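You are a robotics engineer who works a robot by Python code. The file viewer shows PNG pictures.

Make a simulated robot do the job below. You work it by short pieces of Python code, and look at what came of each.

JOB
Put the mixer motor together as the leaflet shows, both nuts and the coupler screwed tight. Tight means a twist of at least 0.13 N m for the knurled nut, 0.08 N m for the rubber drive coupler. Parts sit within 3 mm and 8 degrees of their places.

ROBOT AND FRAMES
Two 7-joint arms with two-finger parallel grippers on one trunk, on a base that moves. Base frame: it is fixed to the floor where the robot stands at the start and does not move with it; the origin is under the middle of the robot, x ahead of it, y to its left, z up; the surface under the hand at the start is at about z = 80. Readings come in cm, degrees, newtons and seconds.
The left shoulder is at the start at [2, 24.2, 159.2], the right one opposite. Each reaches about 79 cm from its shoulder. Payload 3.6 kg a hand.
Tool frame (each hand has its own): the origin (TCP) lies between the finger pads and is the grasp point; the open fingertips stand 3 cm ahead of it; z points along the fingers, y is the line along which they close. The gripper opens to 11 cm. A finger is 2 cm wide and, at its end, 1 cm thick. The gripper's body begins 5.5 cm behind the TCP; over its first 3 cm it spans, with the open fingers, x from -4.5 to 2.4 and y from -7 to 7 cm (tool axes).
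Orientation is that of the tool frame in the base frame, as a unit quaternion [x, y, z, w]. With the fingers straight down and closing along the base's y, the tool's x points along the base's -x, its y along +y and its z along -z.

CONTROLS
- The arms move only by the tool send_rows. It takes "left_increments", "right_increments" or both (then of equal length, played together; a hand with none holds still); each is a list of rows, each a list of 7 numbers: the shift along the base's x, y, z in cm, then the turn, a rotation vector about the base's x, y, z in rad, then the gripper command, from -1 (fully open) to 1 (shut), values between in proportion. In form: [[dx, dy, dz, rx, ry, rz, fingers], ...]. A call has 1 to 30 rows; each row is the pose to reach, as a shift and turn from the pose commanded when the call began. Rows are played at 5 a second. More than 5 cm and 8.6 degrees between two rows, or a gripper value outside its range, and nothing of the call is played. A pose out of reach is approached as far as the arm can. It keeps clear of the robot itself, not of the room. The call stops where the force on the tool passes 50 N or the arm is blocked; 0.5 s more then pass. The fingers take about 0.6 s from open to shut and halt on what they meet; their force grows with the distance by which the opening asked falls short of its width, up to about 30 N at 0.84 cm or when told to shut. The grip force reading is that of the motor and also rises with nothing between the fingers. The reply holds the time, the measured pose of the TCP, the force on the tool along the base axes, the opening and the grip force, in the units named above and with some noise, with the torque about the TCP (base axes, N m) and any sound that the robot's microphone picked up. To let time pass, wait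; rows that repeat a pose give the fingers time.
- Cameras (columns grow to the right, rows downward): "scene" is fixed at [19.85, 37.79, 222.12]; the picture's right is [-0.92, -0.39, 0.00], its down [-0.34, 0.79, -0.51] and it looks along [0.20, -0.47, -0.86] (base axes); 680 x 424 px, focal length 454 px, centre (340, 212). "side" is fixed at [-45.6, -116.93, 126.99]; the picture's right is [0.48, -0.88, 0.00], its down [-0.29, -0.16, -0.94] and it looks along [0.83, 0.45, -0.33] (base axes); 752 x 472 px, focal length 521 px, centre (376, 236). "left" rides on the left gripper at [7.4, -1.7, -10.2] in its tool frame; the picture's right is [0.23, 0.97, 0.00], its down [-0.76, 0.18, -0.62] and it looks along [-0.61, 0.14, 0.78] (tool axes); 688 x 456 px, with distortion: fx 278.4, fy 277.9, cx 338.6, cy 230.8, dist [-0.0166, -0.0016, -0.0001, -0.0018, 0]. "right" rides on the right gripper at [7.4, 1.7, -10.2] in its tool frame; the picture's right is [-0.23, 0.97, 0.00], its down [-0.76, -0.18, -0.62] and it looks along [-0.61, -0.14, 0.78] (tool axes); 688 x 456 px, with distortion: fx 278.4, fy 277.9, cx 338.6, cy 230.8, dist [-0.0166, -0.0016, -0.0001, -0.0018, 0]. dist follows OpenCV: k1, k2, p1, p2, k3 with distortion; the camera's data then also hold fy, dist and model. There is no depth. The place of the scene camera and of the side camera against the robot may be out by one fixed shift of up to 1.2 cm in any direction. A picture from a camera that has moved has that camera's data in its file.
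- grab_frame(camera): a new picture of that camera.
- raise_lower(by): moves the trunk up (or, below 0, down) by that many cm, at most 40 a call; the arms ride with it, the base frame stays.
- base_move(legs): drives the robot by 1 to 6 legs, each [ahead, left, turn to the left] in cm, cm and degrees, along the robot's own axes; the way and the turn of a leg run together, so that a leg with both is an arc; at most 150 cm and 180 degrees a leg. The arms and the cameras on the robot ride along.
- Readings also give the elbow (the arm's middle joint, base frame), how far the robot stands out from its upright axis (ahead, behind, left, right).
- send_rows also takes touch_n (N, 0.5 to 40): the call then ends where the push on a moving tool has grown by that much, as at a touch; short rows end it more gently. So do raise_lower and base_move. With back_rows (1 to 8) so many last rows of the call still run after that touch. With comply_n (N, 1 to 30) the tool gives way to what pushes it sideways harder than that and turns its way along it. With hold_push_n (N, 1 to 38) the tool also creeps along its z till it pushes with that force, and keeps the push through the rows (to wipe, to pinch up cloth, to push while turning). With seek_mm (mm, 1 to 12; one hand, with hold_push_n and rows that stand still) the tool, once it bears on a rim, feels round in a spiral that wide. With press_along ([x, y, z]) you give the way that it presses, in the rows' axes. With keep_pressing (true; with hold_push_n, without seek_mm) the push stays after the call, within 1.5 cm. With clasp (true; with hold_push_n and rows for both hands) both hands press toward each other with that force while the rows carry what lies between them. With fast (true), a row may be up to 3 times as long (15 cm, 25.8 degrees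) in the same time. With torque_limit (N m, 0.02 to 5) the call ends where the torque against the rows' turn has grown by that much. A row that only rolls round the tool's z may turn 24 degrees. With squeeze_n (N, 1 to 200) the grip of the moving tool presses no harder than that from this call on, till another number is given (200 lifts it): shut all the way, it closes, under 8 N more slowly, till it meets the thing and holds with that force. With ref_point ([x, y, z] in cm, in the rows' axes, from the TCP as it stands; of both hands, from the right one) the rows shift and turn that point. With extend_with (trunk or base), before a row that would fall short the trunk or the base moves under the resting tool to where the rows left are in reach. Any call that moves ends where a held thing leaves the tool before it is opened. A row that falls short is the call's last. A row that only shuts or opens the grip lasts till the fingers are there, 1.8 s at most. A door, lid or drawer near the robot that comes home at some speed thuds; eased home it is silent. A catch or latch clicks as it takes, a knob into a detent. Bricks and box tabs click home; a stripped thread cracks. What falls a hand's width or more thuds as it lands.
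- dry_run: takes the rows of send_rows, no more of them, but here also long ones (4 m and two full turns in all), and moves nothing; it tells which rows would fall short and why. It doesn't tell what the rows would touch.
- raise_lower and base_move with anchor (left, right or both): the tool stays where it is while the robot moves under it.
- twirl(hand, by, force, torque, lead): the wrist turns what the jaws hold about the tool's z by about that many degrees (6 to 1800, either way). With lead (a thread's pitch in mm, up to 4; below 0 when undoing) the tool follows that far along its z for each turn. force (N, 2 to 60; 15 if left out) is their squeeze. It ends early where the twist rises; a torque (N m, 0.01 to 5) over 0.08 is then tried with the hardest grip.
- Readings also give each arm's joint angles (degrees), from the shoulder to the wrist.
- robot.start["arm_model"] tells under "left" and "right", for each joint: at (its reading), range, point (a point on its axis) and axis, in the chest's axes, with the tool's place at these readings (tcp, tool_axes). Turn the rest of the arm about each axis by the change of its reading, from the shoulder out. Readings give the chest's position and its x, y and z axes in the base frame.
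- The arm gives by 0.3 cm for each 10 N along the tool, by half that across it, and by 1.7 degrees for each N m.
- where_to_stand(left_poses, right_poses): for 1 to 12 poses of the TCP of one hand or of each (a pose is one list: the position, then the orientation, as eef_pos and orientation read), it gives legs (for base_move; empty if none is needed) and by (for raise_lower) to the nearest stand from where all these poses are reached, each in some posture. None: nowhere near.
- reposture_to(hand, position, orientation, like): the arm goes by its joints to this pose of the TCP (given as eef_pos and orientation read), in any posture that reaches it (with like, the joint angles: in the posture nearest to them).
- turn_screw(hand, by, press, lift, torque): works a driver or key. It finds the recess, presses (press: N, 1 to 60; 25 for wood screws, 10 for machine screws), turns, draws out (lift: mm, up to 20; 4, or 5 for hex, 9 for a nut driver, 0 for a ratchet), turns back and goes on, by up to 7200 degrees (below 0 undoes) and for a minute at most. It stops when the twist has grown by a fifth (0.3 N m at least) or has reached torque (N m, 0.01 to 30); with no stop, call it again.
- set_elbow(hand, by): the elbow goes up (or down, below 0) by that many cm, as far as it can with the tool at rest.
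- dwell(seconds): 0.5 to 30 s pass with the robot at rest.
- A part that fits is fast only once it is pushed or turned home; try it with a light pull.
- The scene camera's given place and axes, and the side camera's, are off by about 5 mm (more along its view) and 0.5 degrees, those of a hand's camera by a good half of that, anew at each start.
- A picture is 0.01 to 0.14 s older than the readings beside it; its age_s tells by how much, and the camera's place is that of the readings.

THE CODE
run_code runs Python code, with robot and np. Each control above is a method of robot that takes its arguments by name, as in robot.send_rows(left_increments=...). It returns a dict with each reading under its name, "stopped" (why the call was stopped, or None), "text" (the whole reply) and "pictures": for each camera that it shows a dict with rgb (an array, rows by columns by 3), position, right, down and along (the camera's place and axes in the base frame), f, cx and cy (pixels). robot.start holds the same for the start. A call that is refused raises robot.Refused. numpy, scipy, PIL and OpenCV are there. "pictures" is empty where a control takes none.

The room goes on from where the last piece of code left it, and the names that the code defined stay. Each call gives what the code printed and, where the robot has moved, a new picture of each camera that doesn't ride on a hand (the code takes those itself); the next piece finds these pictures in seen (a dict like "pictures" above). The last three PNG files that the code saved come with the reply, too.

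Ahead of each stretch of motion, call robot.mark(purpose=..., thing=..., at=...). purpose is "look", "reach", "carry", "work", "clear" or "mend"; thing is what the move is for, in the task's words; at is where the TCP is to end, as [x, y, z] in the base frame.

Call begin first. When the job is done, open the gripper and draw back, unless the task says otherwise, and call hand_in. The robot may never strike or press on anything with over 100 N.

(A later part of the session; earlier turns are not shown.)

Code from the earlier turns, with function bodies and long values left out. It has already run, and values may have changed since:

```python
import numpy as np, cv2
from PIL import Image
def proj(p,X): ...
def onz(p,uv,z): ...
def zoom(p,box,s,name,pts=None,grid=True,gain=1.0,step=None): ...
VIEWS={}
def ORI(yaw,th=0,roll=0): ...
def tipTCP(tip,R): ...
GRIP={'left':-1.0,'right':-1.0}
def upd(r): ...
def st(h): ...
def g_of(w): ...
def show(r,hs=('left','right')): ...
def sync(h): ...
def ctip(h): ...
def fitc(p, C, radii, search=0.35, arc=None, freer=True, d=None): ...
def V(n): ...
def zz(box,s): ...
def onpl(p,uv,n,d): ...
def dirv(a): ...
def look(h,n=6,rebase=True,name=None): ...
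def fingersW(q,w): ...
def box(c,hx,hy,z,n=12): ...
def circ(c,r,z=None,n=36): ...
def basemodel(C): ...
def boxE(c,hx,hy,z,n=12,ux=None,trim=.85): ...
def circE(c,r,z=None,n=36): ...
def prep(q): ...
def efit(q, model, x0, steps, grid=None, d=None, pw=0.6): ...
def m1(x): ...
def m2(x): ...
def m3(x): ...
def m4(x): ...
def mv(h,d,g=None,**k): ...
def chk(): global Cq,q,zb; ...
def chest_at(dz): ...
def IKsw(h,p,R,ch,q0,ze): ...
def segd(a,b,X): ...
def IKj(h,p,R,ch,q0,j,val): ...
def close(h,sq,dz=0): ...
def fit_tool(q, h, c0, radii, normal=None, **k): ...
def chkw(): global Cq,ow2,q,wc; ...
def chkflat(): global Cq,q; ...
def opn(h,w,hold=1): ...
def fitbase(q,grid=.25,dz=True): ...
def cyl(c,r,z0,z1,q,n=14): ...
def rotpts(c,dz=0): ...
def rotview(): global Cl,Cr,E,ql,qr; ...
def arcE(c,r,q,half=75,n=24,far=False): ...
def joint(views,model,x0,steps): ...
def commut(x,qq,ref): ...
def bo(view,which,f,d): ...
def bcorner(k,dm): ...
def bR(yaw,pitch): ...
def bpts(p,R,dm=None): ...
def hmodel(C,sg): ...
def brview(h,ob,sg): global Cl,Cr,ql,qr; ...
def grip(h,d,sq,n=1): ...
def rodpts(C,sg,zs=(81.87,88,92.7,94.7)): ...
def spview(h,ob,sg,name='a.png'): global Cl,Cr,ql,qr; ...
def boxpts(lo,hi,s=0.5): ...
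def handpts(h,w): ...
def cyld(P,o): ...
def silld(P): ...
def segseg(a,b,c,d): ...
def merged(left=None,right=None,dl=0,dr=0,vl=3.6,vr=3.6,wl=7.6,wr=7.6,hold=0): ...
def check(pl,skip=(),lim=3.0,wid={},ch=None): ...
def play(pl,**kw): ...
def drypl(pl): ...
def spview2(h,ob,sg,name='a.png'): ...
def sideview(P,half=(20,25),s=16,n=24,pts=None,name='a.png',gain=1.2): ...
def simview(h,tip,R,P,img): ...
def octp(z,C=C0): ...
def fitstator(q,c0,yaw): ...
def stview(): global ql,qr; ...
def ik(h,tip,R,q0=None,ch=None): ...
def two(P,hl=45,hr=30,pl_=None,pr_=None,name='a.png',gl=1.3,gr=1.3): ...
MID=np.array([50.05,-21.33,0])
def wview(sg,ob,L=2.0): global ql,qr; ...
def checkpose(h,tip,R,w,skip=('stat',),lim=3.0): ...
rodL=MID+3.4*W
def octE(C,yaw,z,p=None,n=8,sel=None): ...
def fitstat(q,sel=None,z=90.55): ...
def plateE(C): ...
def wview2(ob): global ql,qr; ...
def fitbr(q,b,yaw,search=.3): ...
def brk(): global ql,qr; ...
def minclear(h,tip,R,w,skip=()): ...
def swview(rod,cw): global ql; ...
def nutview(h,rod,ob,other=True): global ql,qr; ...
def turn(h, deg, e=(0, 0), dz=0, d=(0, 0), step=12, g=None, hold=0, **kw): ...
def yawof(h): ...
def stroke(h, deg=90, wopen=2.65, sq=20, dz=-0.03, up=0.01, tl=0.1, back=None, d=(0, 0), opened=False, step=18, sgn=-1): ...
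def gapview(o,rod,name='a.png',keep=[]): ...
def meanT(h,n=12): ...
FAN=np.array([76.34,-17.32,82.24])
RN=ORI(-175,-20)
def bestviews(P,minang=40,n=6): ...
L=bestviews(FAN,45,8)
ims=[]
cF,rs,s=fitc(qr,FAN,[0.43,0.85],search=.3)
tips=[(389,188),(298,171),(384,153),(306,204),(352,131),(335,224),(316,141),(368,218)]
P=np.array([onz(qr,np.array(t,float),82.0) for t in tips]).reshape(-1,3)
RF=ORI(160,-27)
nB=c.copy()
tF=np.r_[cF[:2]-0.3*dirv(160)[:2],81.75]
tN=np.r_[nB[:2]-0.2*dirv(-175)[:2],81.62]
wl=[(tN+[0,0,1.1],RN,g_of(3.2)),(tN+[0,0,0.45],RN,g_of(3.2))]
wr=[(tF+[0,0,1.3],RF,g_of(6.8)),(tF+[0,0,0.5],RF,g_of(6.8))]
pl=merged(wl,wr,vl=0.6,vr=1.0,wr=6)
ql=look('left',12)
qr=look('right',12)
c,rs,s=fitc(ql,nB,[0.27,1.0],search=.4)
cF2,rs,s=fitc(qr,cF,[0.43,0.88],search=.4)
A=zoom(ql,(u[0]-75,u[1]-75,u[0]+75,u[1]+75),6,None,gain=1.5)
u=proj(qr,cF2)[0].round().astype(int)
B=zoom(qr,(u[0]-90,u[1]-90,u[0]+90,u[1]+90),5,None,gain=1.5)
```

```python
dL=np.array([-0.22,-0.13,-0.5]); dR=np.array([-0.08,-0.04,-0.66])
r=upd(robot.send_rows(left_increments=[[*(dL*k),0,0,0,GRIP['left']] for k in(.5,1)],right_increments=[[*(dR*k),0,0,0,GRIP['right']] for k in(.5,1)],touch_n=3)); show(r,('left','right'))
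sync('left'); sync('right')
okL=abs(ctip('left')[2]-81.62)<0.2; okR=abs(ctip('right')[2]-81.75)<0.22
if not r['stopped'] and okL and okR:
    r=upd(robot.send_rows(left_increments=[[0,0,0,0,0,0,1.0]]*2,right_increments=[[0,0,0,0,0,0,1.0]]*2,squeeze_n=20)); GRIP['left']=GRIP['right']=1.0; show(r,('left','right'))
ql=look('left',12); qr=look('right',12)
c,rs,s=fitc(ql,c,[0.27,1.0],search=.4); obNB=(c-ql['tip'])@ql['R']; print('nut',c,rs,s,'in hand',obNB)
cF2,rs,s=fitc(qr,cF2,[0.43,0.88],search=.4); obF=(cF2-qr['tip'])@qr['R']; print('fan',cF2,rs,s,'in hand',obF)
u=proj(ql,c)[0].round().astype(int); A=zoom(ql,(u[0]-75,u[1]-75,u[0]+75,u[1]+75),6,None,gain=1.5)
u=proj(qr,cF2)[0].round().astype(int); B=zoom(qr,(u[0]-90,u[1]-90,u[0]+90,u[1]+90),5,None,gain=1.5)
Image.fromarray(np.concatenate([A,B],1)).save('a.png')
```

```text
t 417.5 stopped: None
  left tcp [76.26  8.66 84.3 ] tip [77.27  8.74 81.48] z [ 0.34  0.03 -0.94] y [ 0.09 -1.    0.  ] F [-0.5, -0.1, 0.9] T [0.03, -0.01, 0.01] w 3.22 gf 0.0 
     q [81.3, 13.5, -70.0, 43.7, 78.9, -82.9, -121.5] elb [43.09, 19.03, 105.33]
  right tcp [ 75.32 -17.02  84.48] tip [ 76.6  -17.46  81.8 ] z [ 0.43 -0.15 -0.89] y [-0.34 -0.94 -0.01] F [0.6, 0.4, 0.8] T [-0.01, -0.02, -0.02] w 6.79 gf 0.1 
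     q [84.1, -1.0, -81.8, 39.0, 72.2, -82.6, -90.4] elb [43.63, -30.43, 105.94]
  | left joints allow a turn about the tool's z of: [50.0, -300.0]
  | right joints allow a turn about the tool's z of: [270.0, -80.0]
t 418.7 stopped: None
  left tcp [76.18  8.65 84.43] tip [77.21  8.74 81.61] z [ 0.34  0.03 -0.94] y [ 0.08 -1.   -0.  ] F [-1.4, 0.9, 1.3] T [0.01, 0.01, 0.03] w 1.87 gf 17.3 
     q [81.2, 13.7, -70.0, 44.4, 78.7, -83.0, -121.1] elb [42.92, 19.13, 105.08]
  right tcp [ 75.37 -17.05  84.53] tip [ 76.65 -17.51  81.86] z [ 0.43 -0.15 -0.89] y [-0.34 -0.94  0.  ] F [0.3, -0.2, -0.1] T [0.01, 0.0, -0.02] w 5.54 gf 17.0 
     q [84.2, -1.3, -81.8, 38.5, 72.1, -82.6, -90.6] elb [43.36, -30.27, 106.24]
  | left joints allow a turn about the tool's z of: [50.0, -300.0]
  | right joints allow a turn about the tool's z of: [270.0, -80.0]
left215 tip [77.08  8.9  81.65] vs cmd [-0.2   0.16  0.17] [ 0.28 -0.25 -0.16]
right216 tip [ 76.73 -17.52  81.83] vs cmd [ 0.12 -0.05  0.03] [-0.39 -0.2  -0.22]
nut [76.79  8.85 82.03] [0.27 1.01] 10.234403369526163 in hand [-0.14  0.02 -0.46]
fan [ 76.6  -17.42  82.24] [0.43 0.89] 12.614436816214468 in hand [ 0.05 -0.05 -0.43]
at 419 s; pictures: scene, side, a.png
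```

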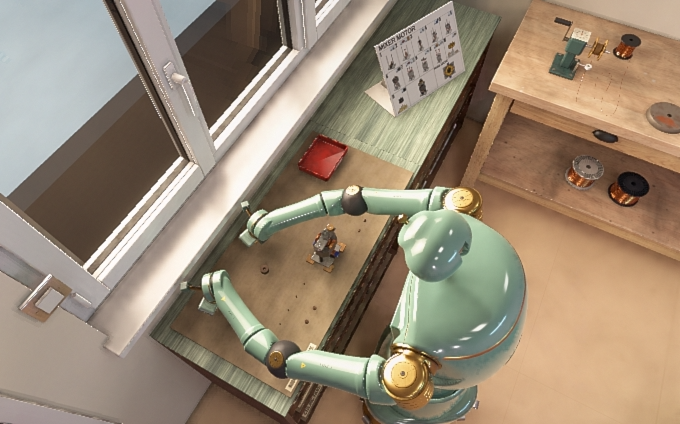

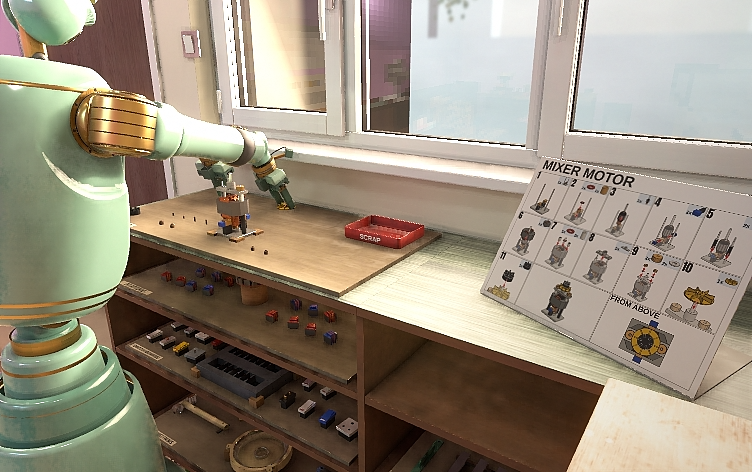

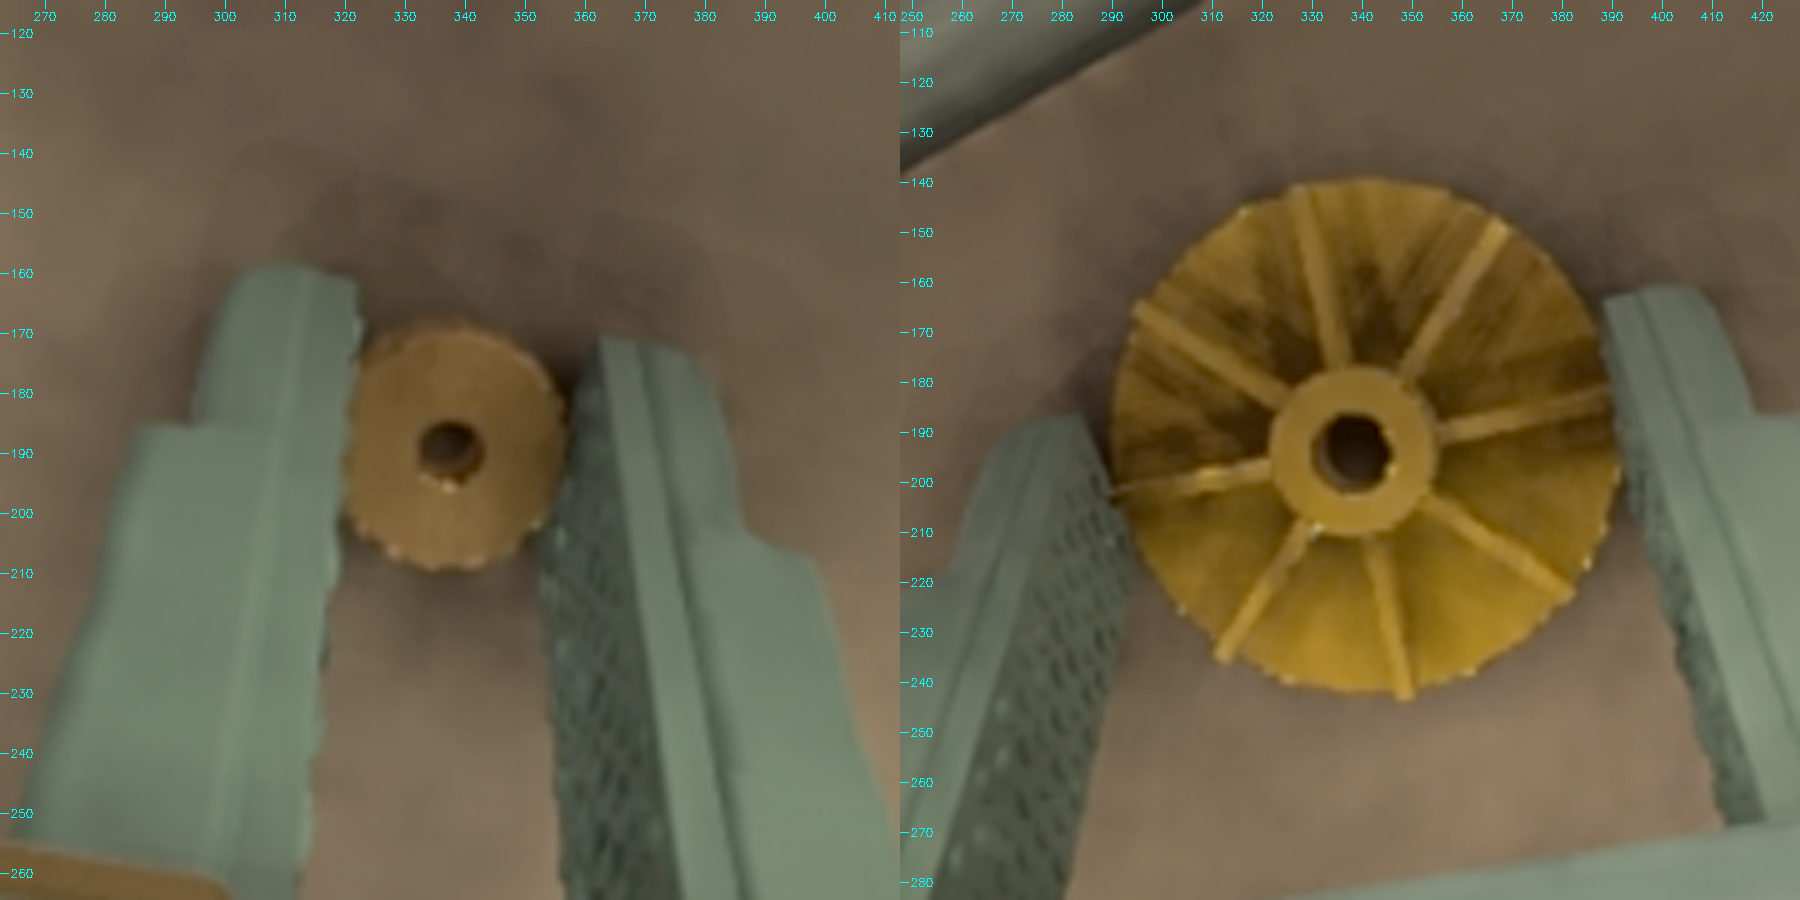

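```python
qrF0=qr; qlN0=ql
RNp=ORI(-95,-20)
hov=np.r_[rodL[:2],94.85+0.65+0.9]-RNp@obNB
print(hov)
tl=ctip('left'); tr=ctip('right')
wl=[(tl+[-0.3,0,2.0],RN,1.0),(np.array([68,2.,93.]),ORI(-150,-20),1.0),(np.array([53.5,-13.5,99.5]),ORI(-100,-20),1.0),(hov+[0,0.3,1.6],RNp,1.0),(hov,RNp,1.0)]
wr=[(tr+[-0.3,0,2.0],RF,1.0),(np.array([69,-26,93.]),RF,1.0),(np.array([60,-36,100.]),RF,1.0)]
pl=merged(wl,wr,vl=3.2,vr=3.4); check(pl,lim=1.5,wid={'left':1.9,'right':5.6}); drypl(pl)
```

```text
[ 50.36 -17.66  96.02]
17 rows; arm axes [ 8. 16.] hands [ 0.5 16. ] {('left', 'finger', 'rodL'): (1.19, 16)} end q {'left': array([ 115.,  -18., -104.,   65.,  147., -123.,   27.]), 'right': array([  99.,   52.,  -79.,  115.,  106., -118.,  -61.])}
left hand would fall short: row 16, 17 (row 16: the arm would meet the other arm; short by 2.1 cm and 1.0 degrees; the last pose is in reach with the trunk moved by -5.0 cm; with extend_with the robot looks for a place from which the rows are in reach)
at 419 s; pictures: scene, side
```

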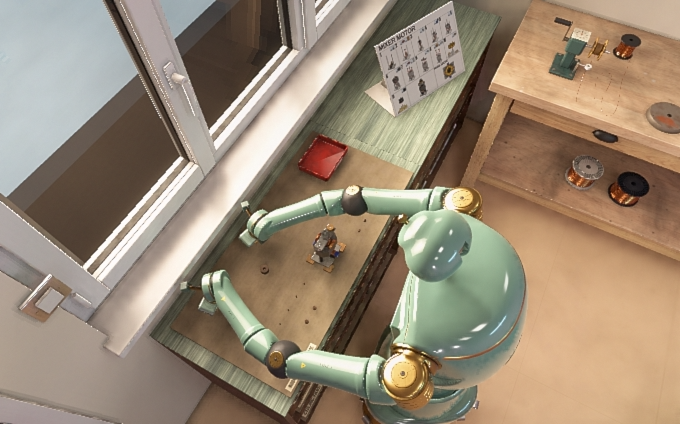

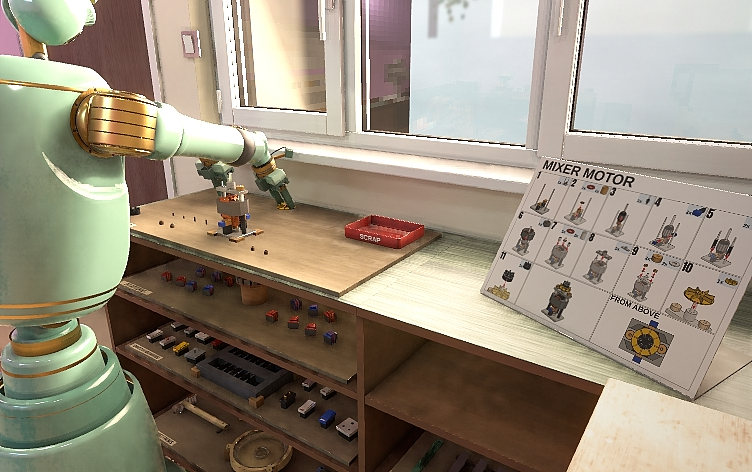

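```python
RFw=ORI(178,-27)
wr=[(tr+[-0.3,0,2.0],RF,1.0),(np.array([72,-28,91.]),ORI(170,-27),1.0),(np.array([67,-43,98.]),RFw,1.0)]
pl=merged(wl,wr,vl=3.2,vr=3.4); check(pl,lim=1.5,wid={'left':1.9,'right':5.6}); drypl(pl)
```

```text
17 rows; arm axes [19. 16.] hands [ 7.6 16. ] {('left', 'finger', 'rodL'): (1.19, 16)} end q {'left': array([ 115.,  -18., -104.,   65.,  147., -123.,   27.]), 'right': array([  90.,   56.,  -70.,   97.,   98.,  -97., -110.])}
every row is in reach
at 419 s; pictures: scene, side
```

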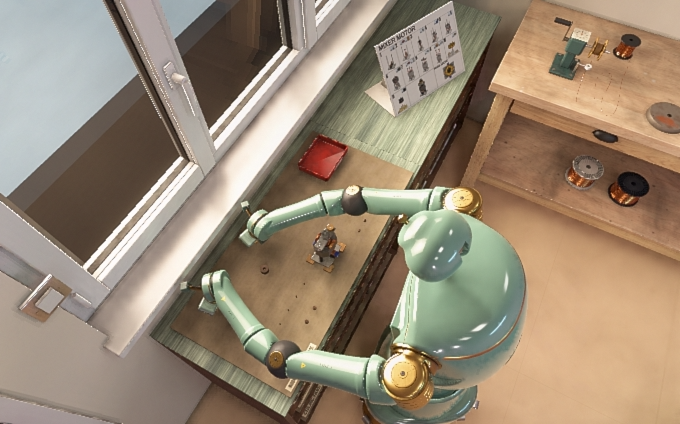

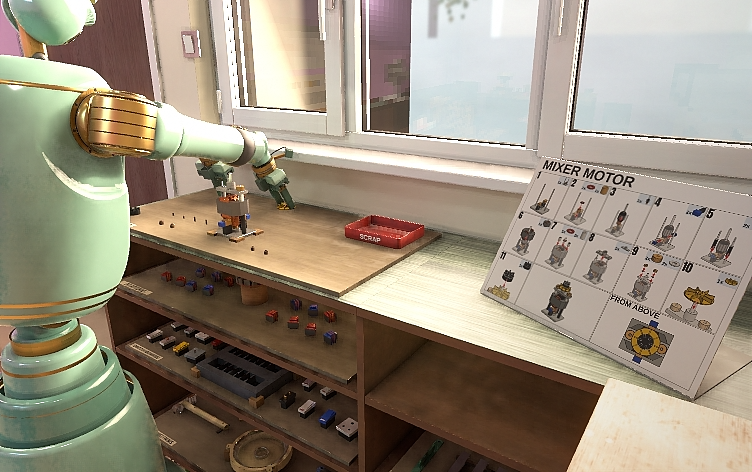

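```python
robot.mark(purpose='carry',thing='second knurled nut (to the left rod); the fan waits in the right hand',at=list(np.round(tipTCP(hov,RNp),1)))
r=play(pl)
def nutviewL(ob,z=8):
    global ql
    q=ql=look('left',16); top=q['tip']+q['R']@ob; c,rs,s=fitc(q,top,[0.27,1.0],search=.15)
    sh,r3,s3=fitc(q,np.r_[MID[:2],97.45],[0.28],search=.4)
    bo,r4,s4=fitc(q,np.r_[MID[:2],95.25],[1.08],search=.4)
    print('nut',c,rs,'in hand',(c-q['tip'])@q['R'],'shaft',sh,r3,round(s3,1),'boss',bo,r4,round(s4,1))
    u=proj(q,c)[0].round().astype(int)
    z0=zoom(q,(u[0]-75,u[1]-50,u[0]+75,u[1]+100),6,None,gain=1.3,pts=proj(q,np.r_[circ(sh,.28,97.45,12)[:,:3],circ(bo,1.08,95.25,24)[:,:3]]))
    z1=zoom(q,(u[0]-25,u[1]-25,u[0]+25,u[1]+25),18,None,gain=1.3,pts=proj(q,circ(rodL,.2,94.85,12)[:,:3]))
    Image.fromarray(np.concatenate([z0,z1],1)).save('a.png'); return c,sh,bo
c,sh,bo=nutviewL(obNB)
qr=look('right',10); print(fitc(qr,qr['tip']+qr['R']@obF,[0.43,0.88],search=.3), qr['tip']+qr['R']@obF)
```

```text
t 422.6 stopped: None
  left tcp [ 50.4  -18.9   98.96] tip [ 50.5  -17.88  96.14] z [ 0.03  0.34 -0.94] y [ 1.   -0.09  0.  ] F [0.4, 0.2, -0.4] T [0.0, 0.02, 0.0] w 1.86 gf 17.5 
     q [113.9, -17.9, -102.4, 64.5, 147.0, -125.0, 28.4] elb [41.6, 2.43, 120.42]
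  right tcp [ 65.54 -42.88 100.72] tip [ 66.9  -42.95  98.05] z [ 0.45 -0.02 -0.89] y [-0.04 -1.    0.  ] F [-0.2, -0.2, -0.4] T [-0.03, 0.01, 0.03] w 5.53 gf 17.0 
     q [90.4, 55.9, -70.1, 97.0, 97.5, -98.3, -108.6] elb [33.29, -58.06, 111.82]
  | left joints allow a turn about the tool's z of: [230.0, -160.0]
  | right joints allow a turn about the tool's z of: [280.0, -60.0]
  err left [ 0.13 -0.22  0.12] [ 0.05 -0.29  0.09]
  err right [-0.1   0.07  0.05] [-0.27 -0.07 -0.3 ]
left217 tip [ 50.4  -17.71  96.23] vs cmd [ 0.04 -0.05  0.22] [ 0.12 -0.2   0.23]
nut [ 50.38 -18.03  96.62] [0.26 0.99] in hand [-0.17  0.02 -0.47] shaft [ 50.03 -21.23  97.45] [0.29] 9.8 boss [ 50.09 -21.25  95.25] [1.11] 6.0
right218 tip [ 66.88 -43.    98.06] vs cmd [-0.12  0.    0.06] [-0.37 -0.03 -0.25]
(array([ 66.75, -42.95,  98.47]), array([0.43, 0.9 ]), np.float64(13.783891590285704)) [ 66.73 -42.94  98.47]
at 423 s; pictures: scene, side, a.png
```

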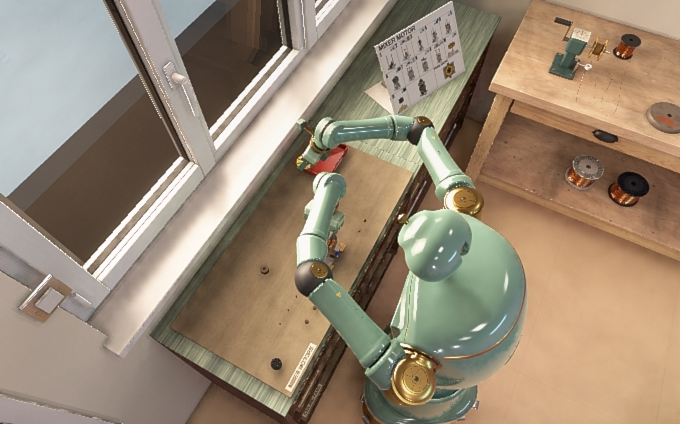

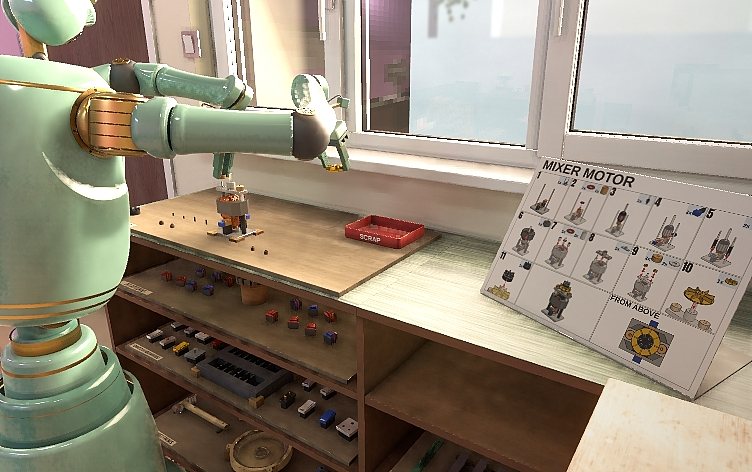

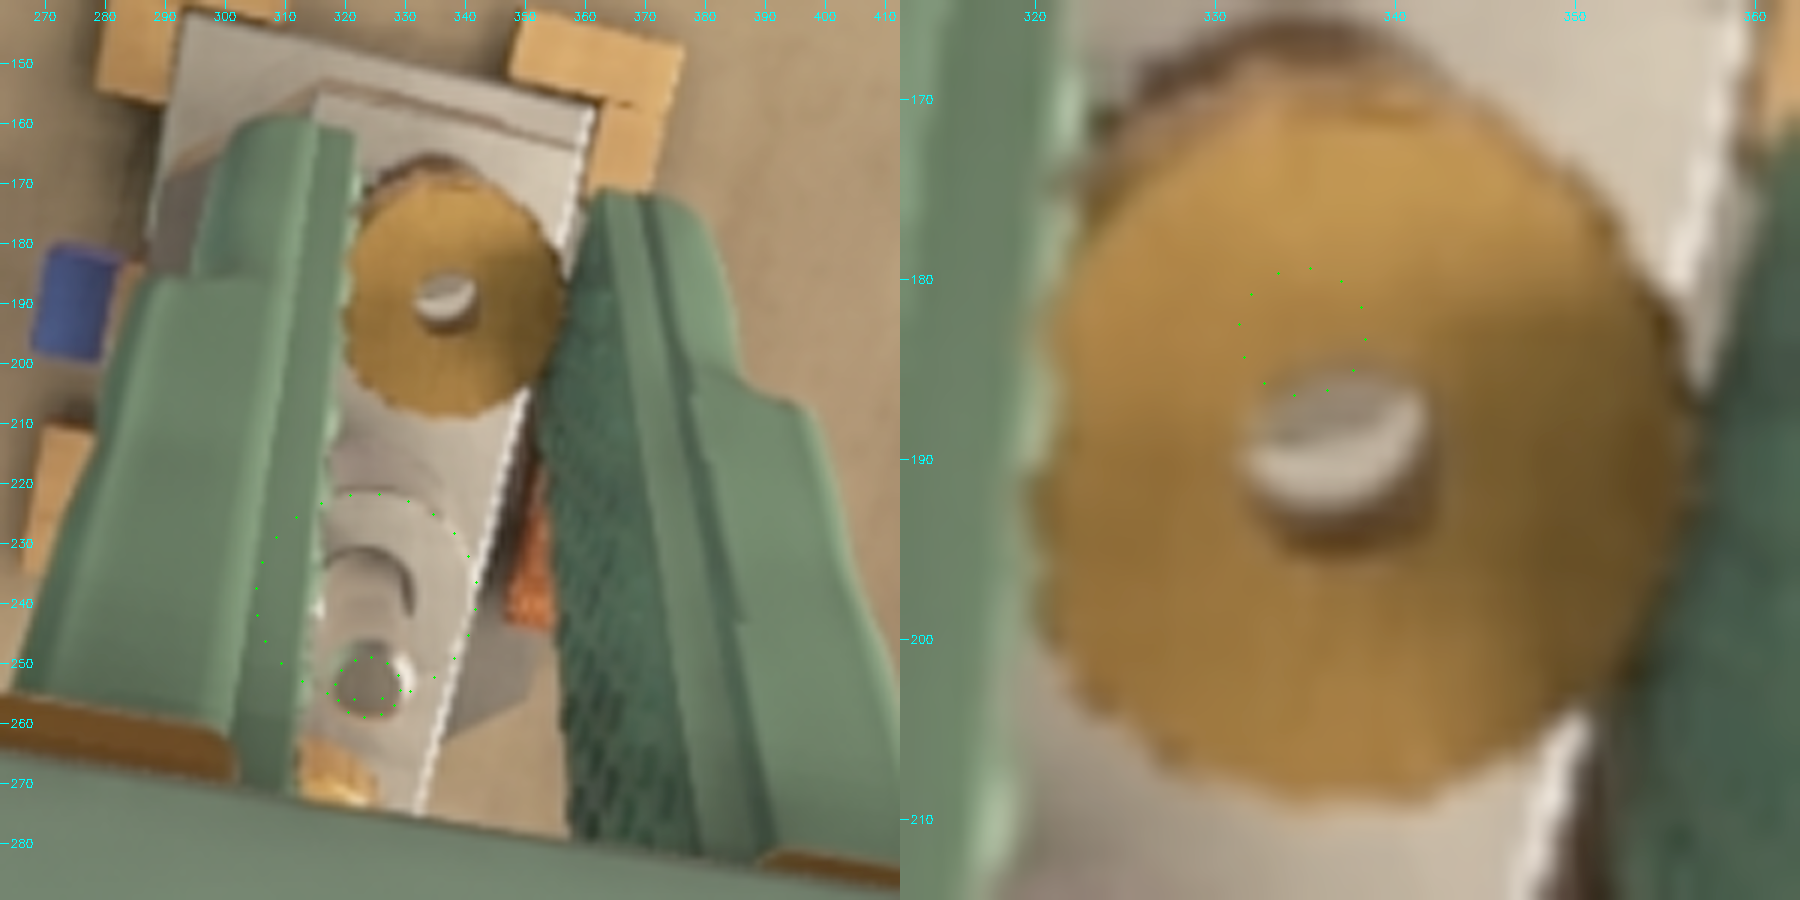

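```python
r=mv('left',[0,0.13,-0.45],v=0.5)
c,sh,bo=nutviewL(obNB); print('rod est',(sh+bo)[:2]/2+rodL[:2]-MID[:2])
```

```text
t 423.3 stopped: None
  left tcp [ 50.38 -18.71  98.4 ] tip [ 50.48 -17.67  95.59] z [ 0.03  0.35 -0.94] y [ 1.   -0.09  0.  ] F [-0.4, 0.7, -0.3] T [0.03, -0.01, -0.04] w 1.86 gf 17.2 
     q [113.2, -17.6, -102.5, 65.1, 146.1, -124.4, 28.4] elb [41.63, 2.43, 120.25]
  | left joints allow a turn about the tool's z of: [230.0, -160.0]
  err left [ 0.08 -0.11 -0.2 ] [ 0.27 -0.15 -0.04]
left219 tip [ 50.46 -17.78  95.56] vs cmd [ 0.07 -0.2  -0.23] [ 0.09 -0.19  0.05]
nut [ 50.44 -18.09  95.94] [0.28 0.99] in hand [-0.16  0.   -0.47] shaft [ 50.11 -21.34  97.45] [0.29] 11.9 boss [ 50.2  -21.32  95.25] [1.06] 5.7
rod est [ 50.46 -17.95]
at 423 s; pictures: scene, side, a.png
```

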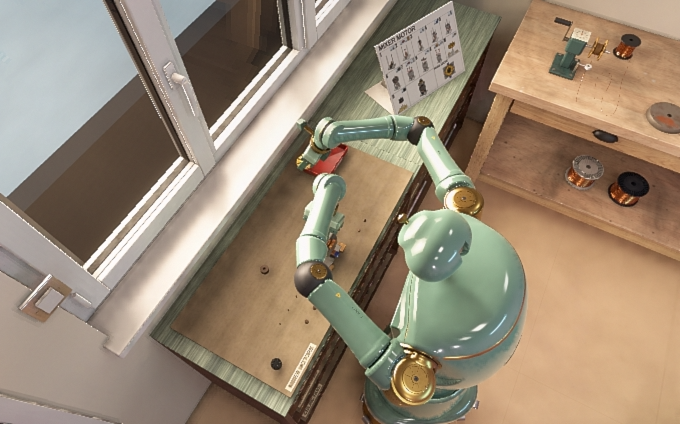

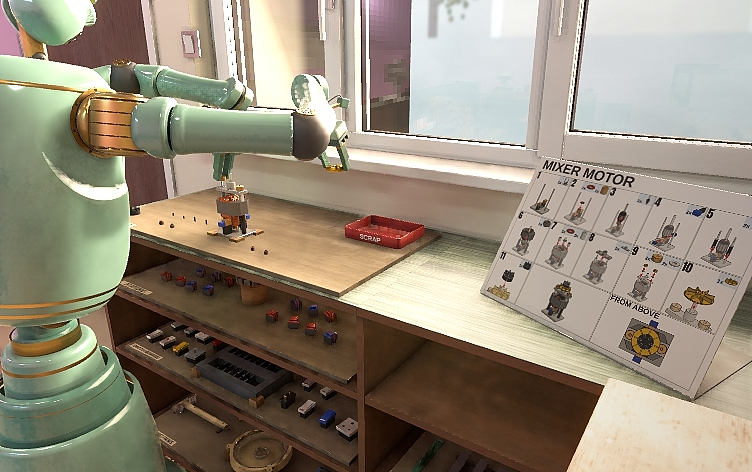

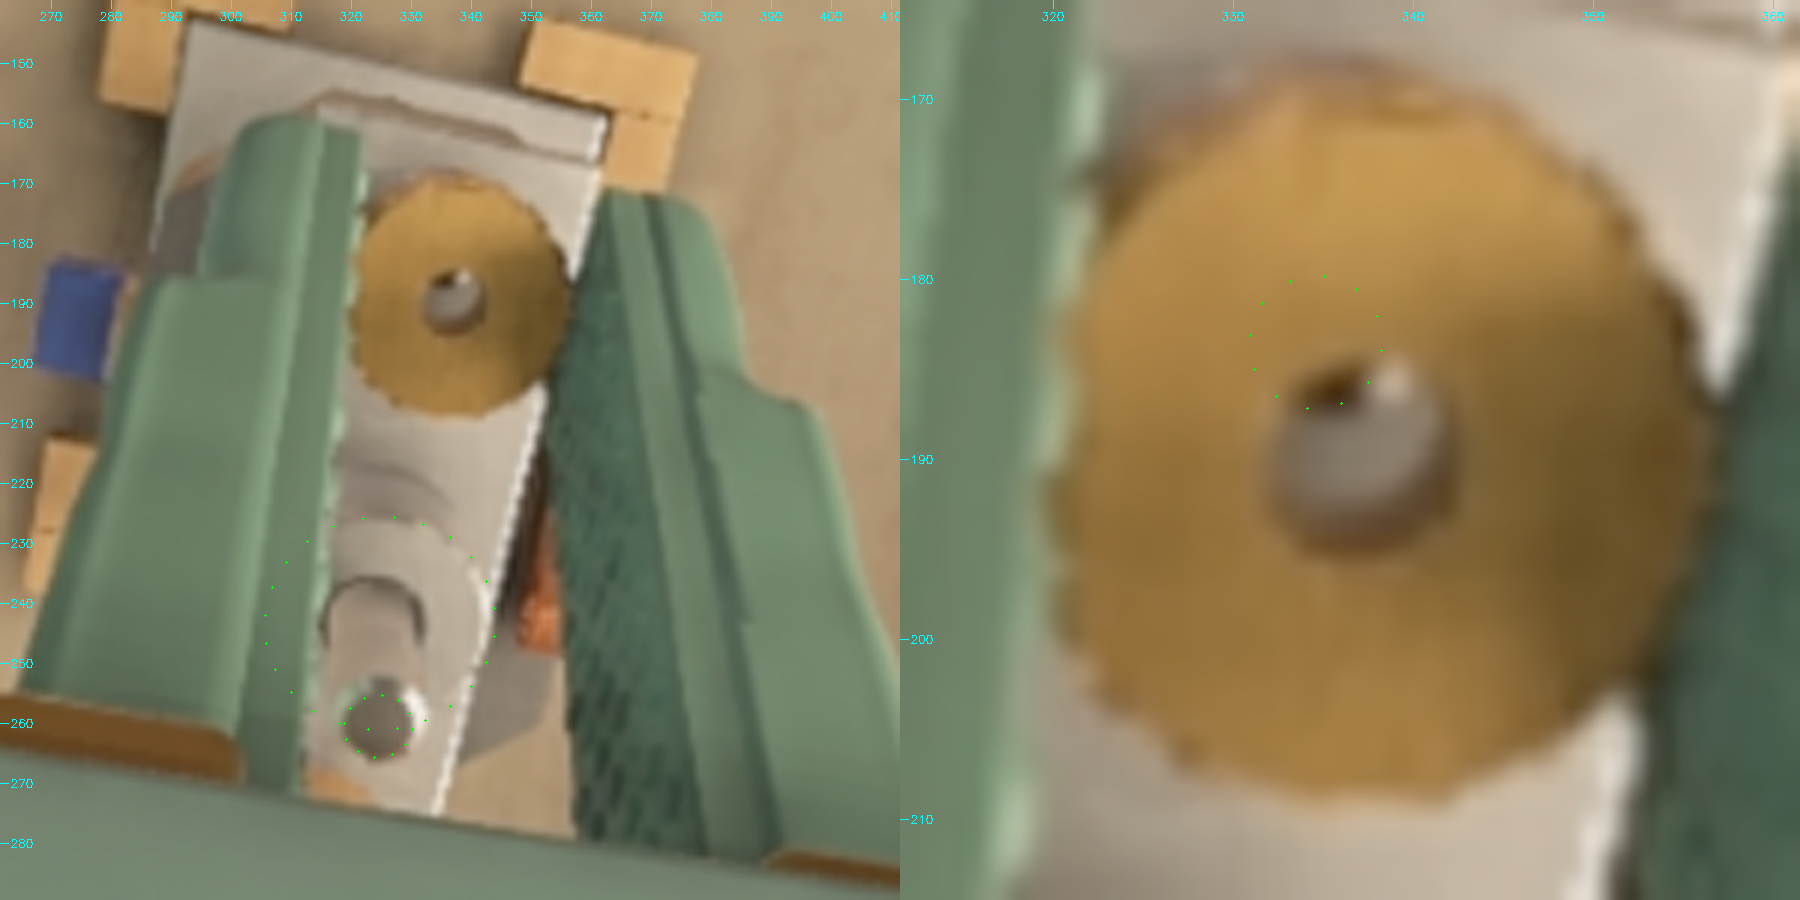

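```python
r=mv('left',[0.015,0.15,-0.03],v=0.5)
c,sh,bo=nutviewL(obNB); print('rod est',(sh+bo)[:2]/2+rodL[:2]-MID[:2])
```

```text
t 423.8 stopped: None
  left tcp [ 50.47 -18.59  98.52] tip [ 50.57 -17.56  95.7 ] z [ 0.03  0.34 -0.94] y [ 1.   -0.09  0.  ] F [0.2, -0.3, 0.8] T [0.0, 0.05, 0.0] w 1.86 gf 18.1 
     q [113.1, -17.2, -102.6, 65.5, 145.8, -124.3, 28.3] elb [41.82, 2.48, 119.93]
  | left joints allow a turn about the tool's z of: [230.0, -160.0]
  err left [0.08 0.07 0.18] [ 0.05 -0.08 -0.05]
left220 tip [ 50.49 -17.43  95.58] vs cmd [0.01 0.2  0.05] [ 0.13 -0.05  0.12]
nut [ 50.46 -17.75  95.96] [0.27 0.99] in hand [-0.16  0.   -0.47] shaft [ 50.08 -21.26  97.45] [0.29] 13.0 boss [ 50.12 -21.27  95.25] [1.12] 6.1
rod est [ 50.41 -17.88]
at 424 s; pictures: scene, side, a.png
```

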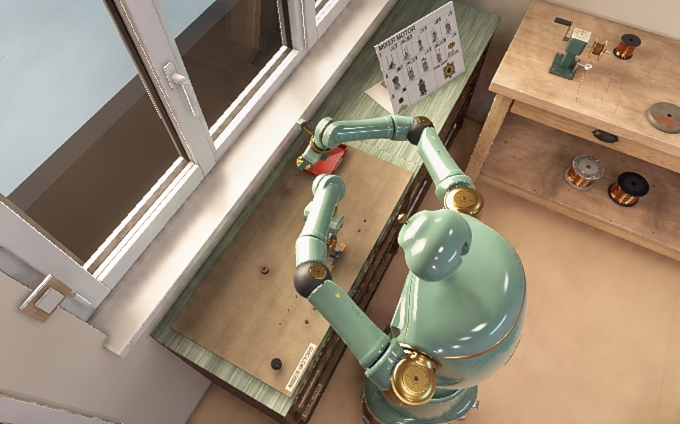

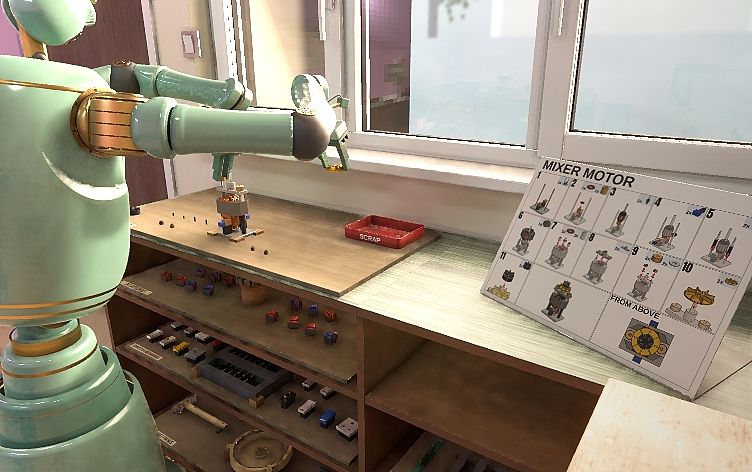

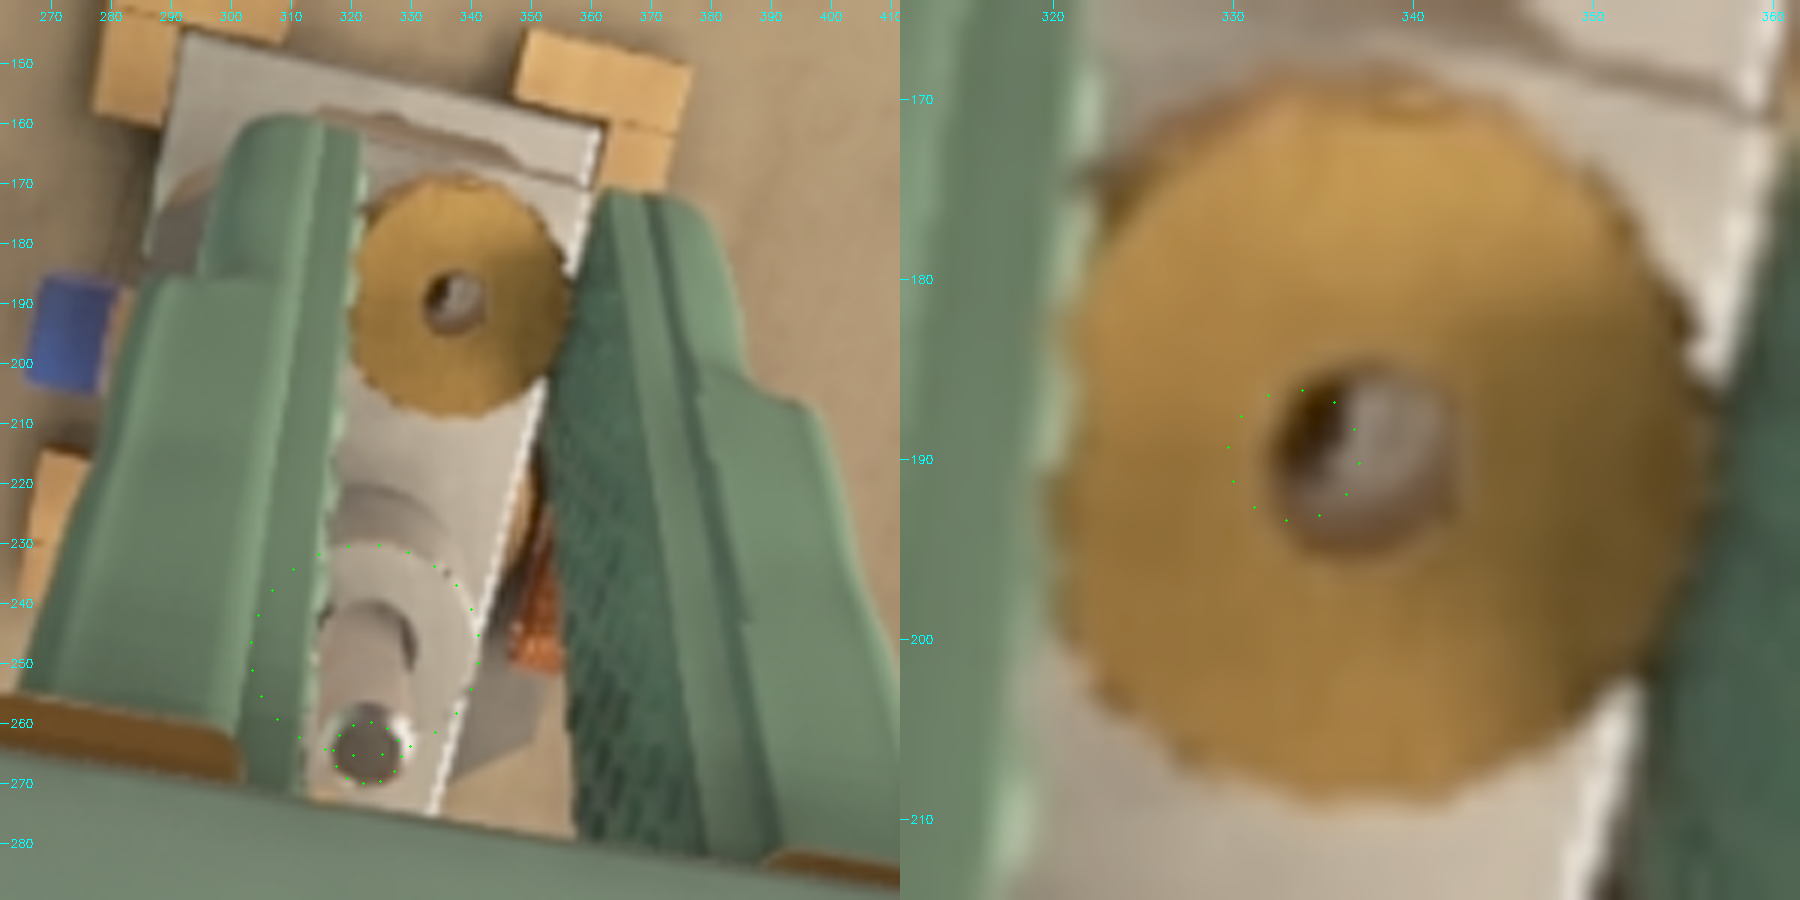

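```python
rows=[[-0.08,0,-0.03,0,0,0,1],[-0.08,0,-0.2,0,0,0,1],[-0.08,0,-0.4,0,0,0,1],[-0.08,0,-0.6,0,0,0,1]]
r=upd(robot.send_rows(left_increments=rows,touch_n=3)); show(r,('left',)); sync('left')
c,sh,bo=nutviewL(obNB); print('rod est',(sh+bo)[:2]/2+rodL[:2]-MID[:2])
```

```text
t 425.2 stopped: stopped in row 4 (left hand): the force on the tool changed by as much as was asked; the commanded pose now lies on the row's line, as far along as the tool got
  left tcp [ 50.24 -18.53  98.03] tip [ 50.34 -17.5   95.21] z [ 0.03  0.34 -0.94] y [ 1.   -0.09  0.  ] F [0.2, -0.7, 0.5] T [0.01, -0.01, 0.03] w 1.86 gf 17.7 
     q [112.8, -17.0, -102.7, 66.1, 145.4, -123.9, 28.4] elb [41.74, 2.73, 119.88]
  | left joints allow a turn about the tool's z of: [230.0, -160.0]
  | stopped in row 4 (left hand): the force on the tool changed by as much as was asked; the commanded pose now lies on the row's line, as far along as the tool got
left221 tip [ 50.28 -17.48  95.28] vs cmd [-0.06  0.03  0.07] [0.03 0.04 0.07]
nut [ 50.26 -17.79  95.66] [0.27 0.99] in hand [-0.17  0.01 -0.47] shaft [ 49.96 -21.34  97.45] [0.28] 10.6 boss [ 50.44 -21.75  95.25] [1.09] 5.9
rod est [ 50.51 -18.16]
at 425 s; pictures: scene, side, a.png
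```

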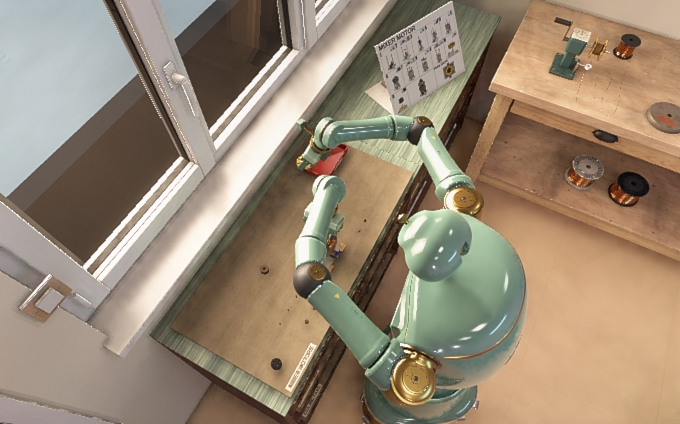

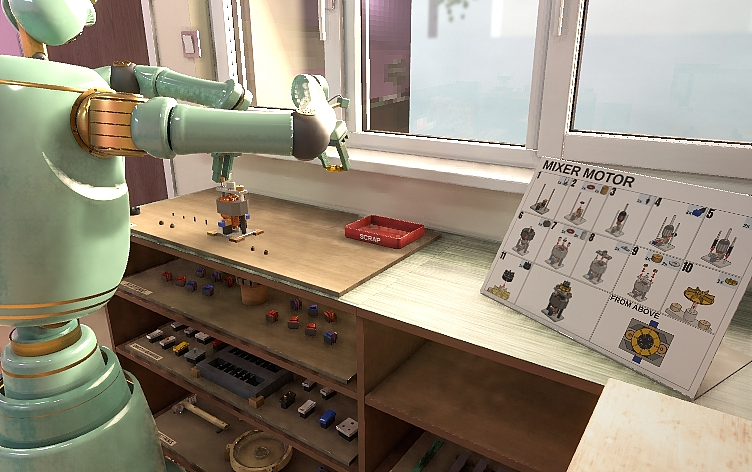

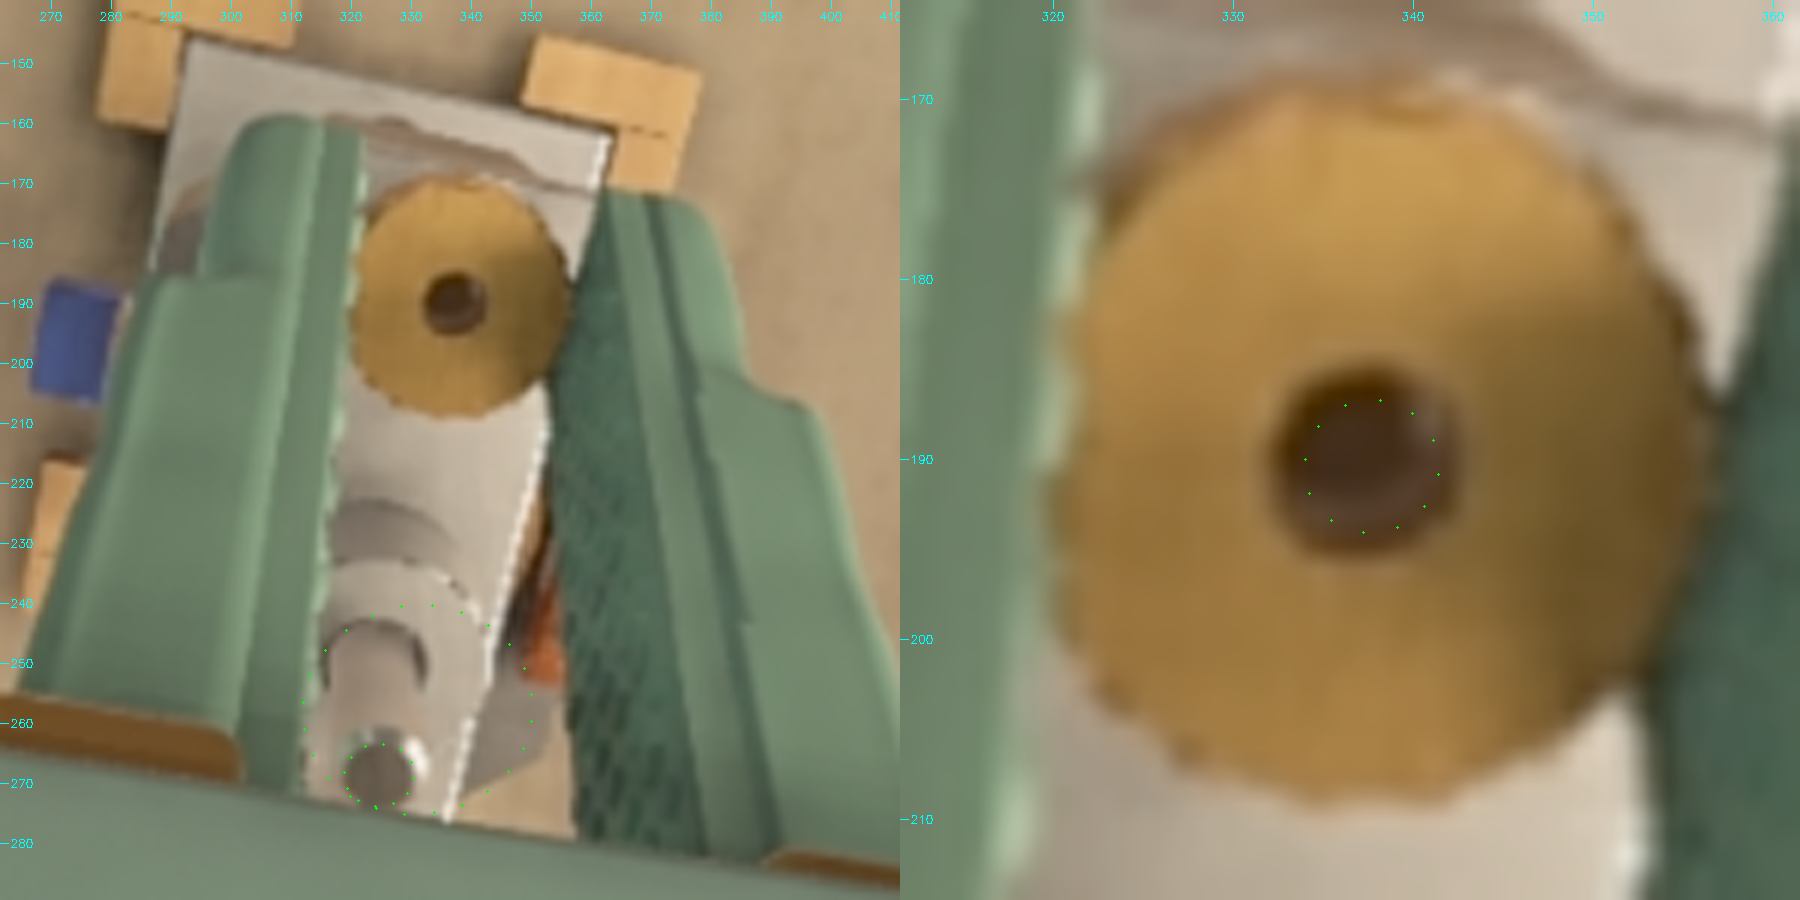

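```python
rows=[[0,-0.06,-0.2*k,0,0,0,1] for k in range(1,8)]
r=upd(robot.send_rows(left_increments=rows,touch_n=6,comply_n=2)); show(r,('left',)); sync('left')
c,sh,bo=nutviewL(obNB)
```

```text
t 427.0 stopped: stopped in row 7 (left hand): the force on the tool changed by as much as was asked; the commanded pose now lies on the row's line, as far along as the tool got
  left tcp [ 50.39 -18.63  97.23] tip [ 50.49 -17.6   94.41] z [ 0.03  0.34 -0.94] y [ 1.   -0.09  0.  ] F [-2.0, -0.2, 2.0] T [-0.01, 0.03, -0.02] w 1.86 gf 17.8 
     q [111.7, -17.4, -103.1, 65.5, 144.2, -123.3, 28.1] elb [41.8, 2.52, 119.57]
  | left joints allow a turn about the tool's z of: [230.0, -160.0]
  | stopped in row 7 (left hand): the force on the tool changed by as much as was asked; the commanded pose now lies on the row's line, as far along as the tool got
left222 tip [ 50.47 -17.58  94.42] vs cmd [-0.02  0.02  0.01] [-0.03  0.07  0.01]
nut [ 50.44 -17.91  94.81] [0.27 0.99] in hand [-0.18  0.01 -0.47] shaft [ 50.13 -21.21  97.45] [0.23] 8.7 boss [ 50.19 -21.32  95.25] [1.09] 6.6
at 427 s; pictures: scene, side, a.png
```

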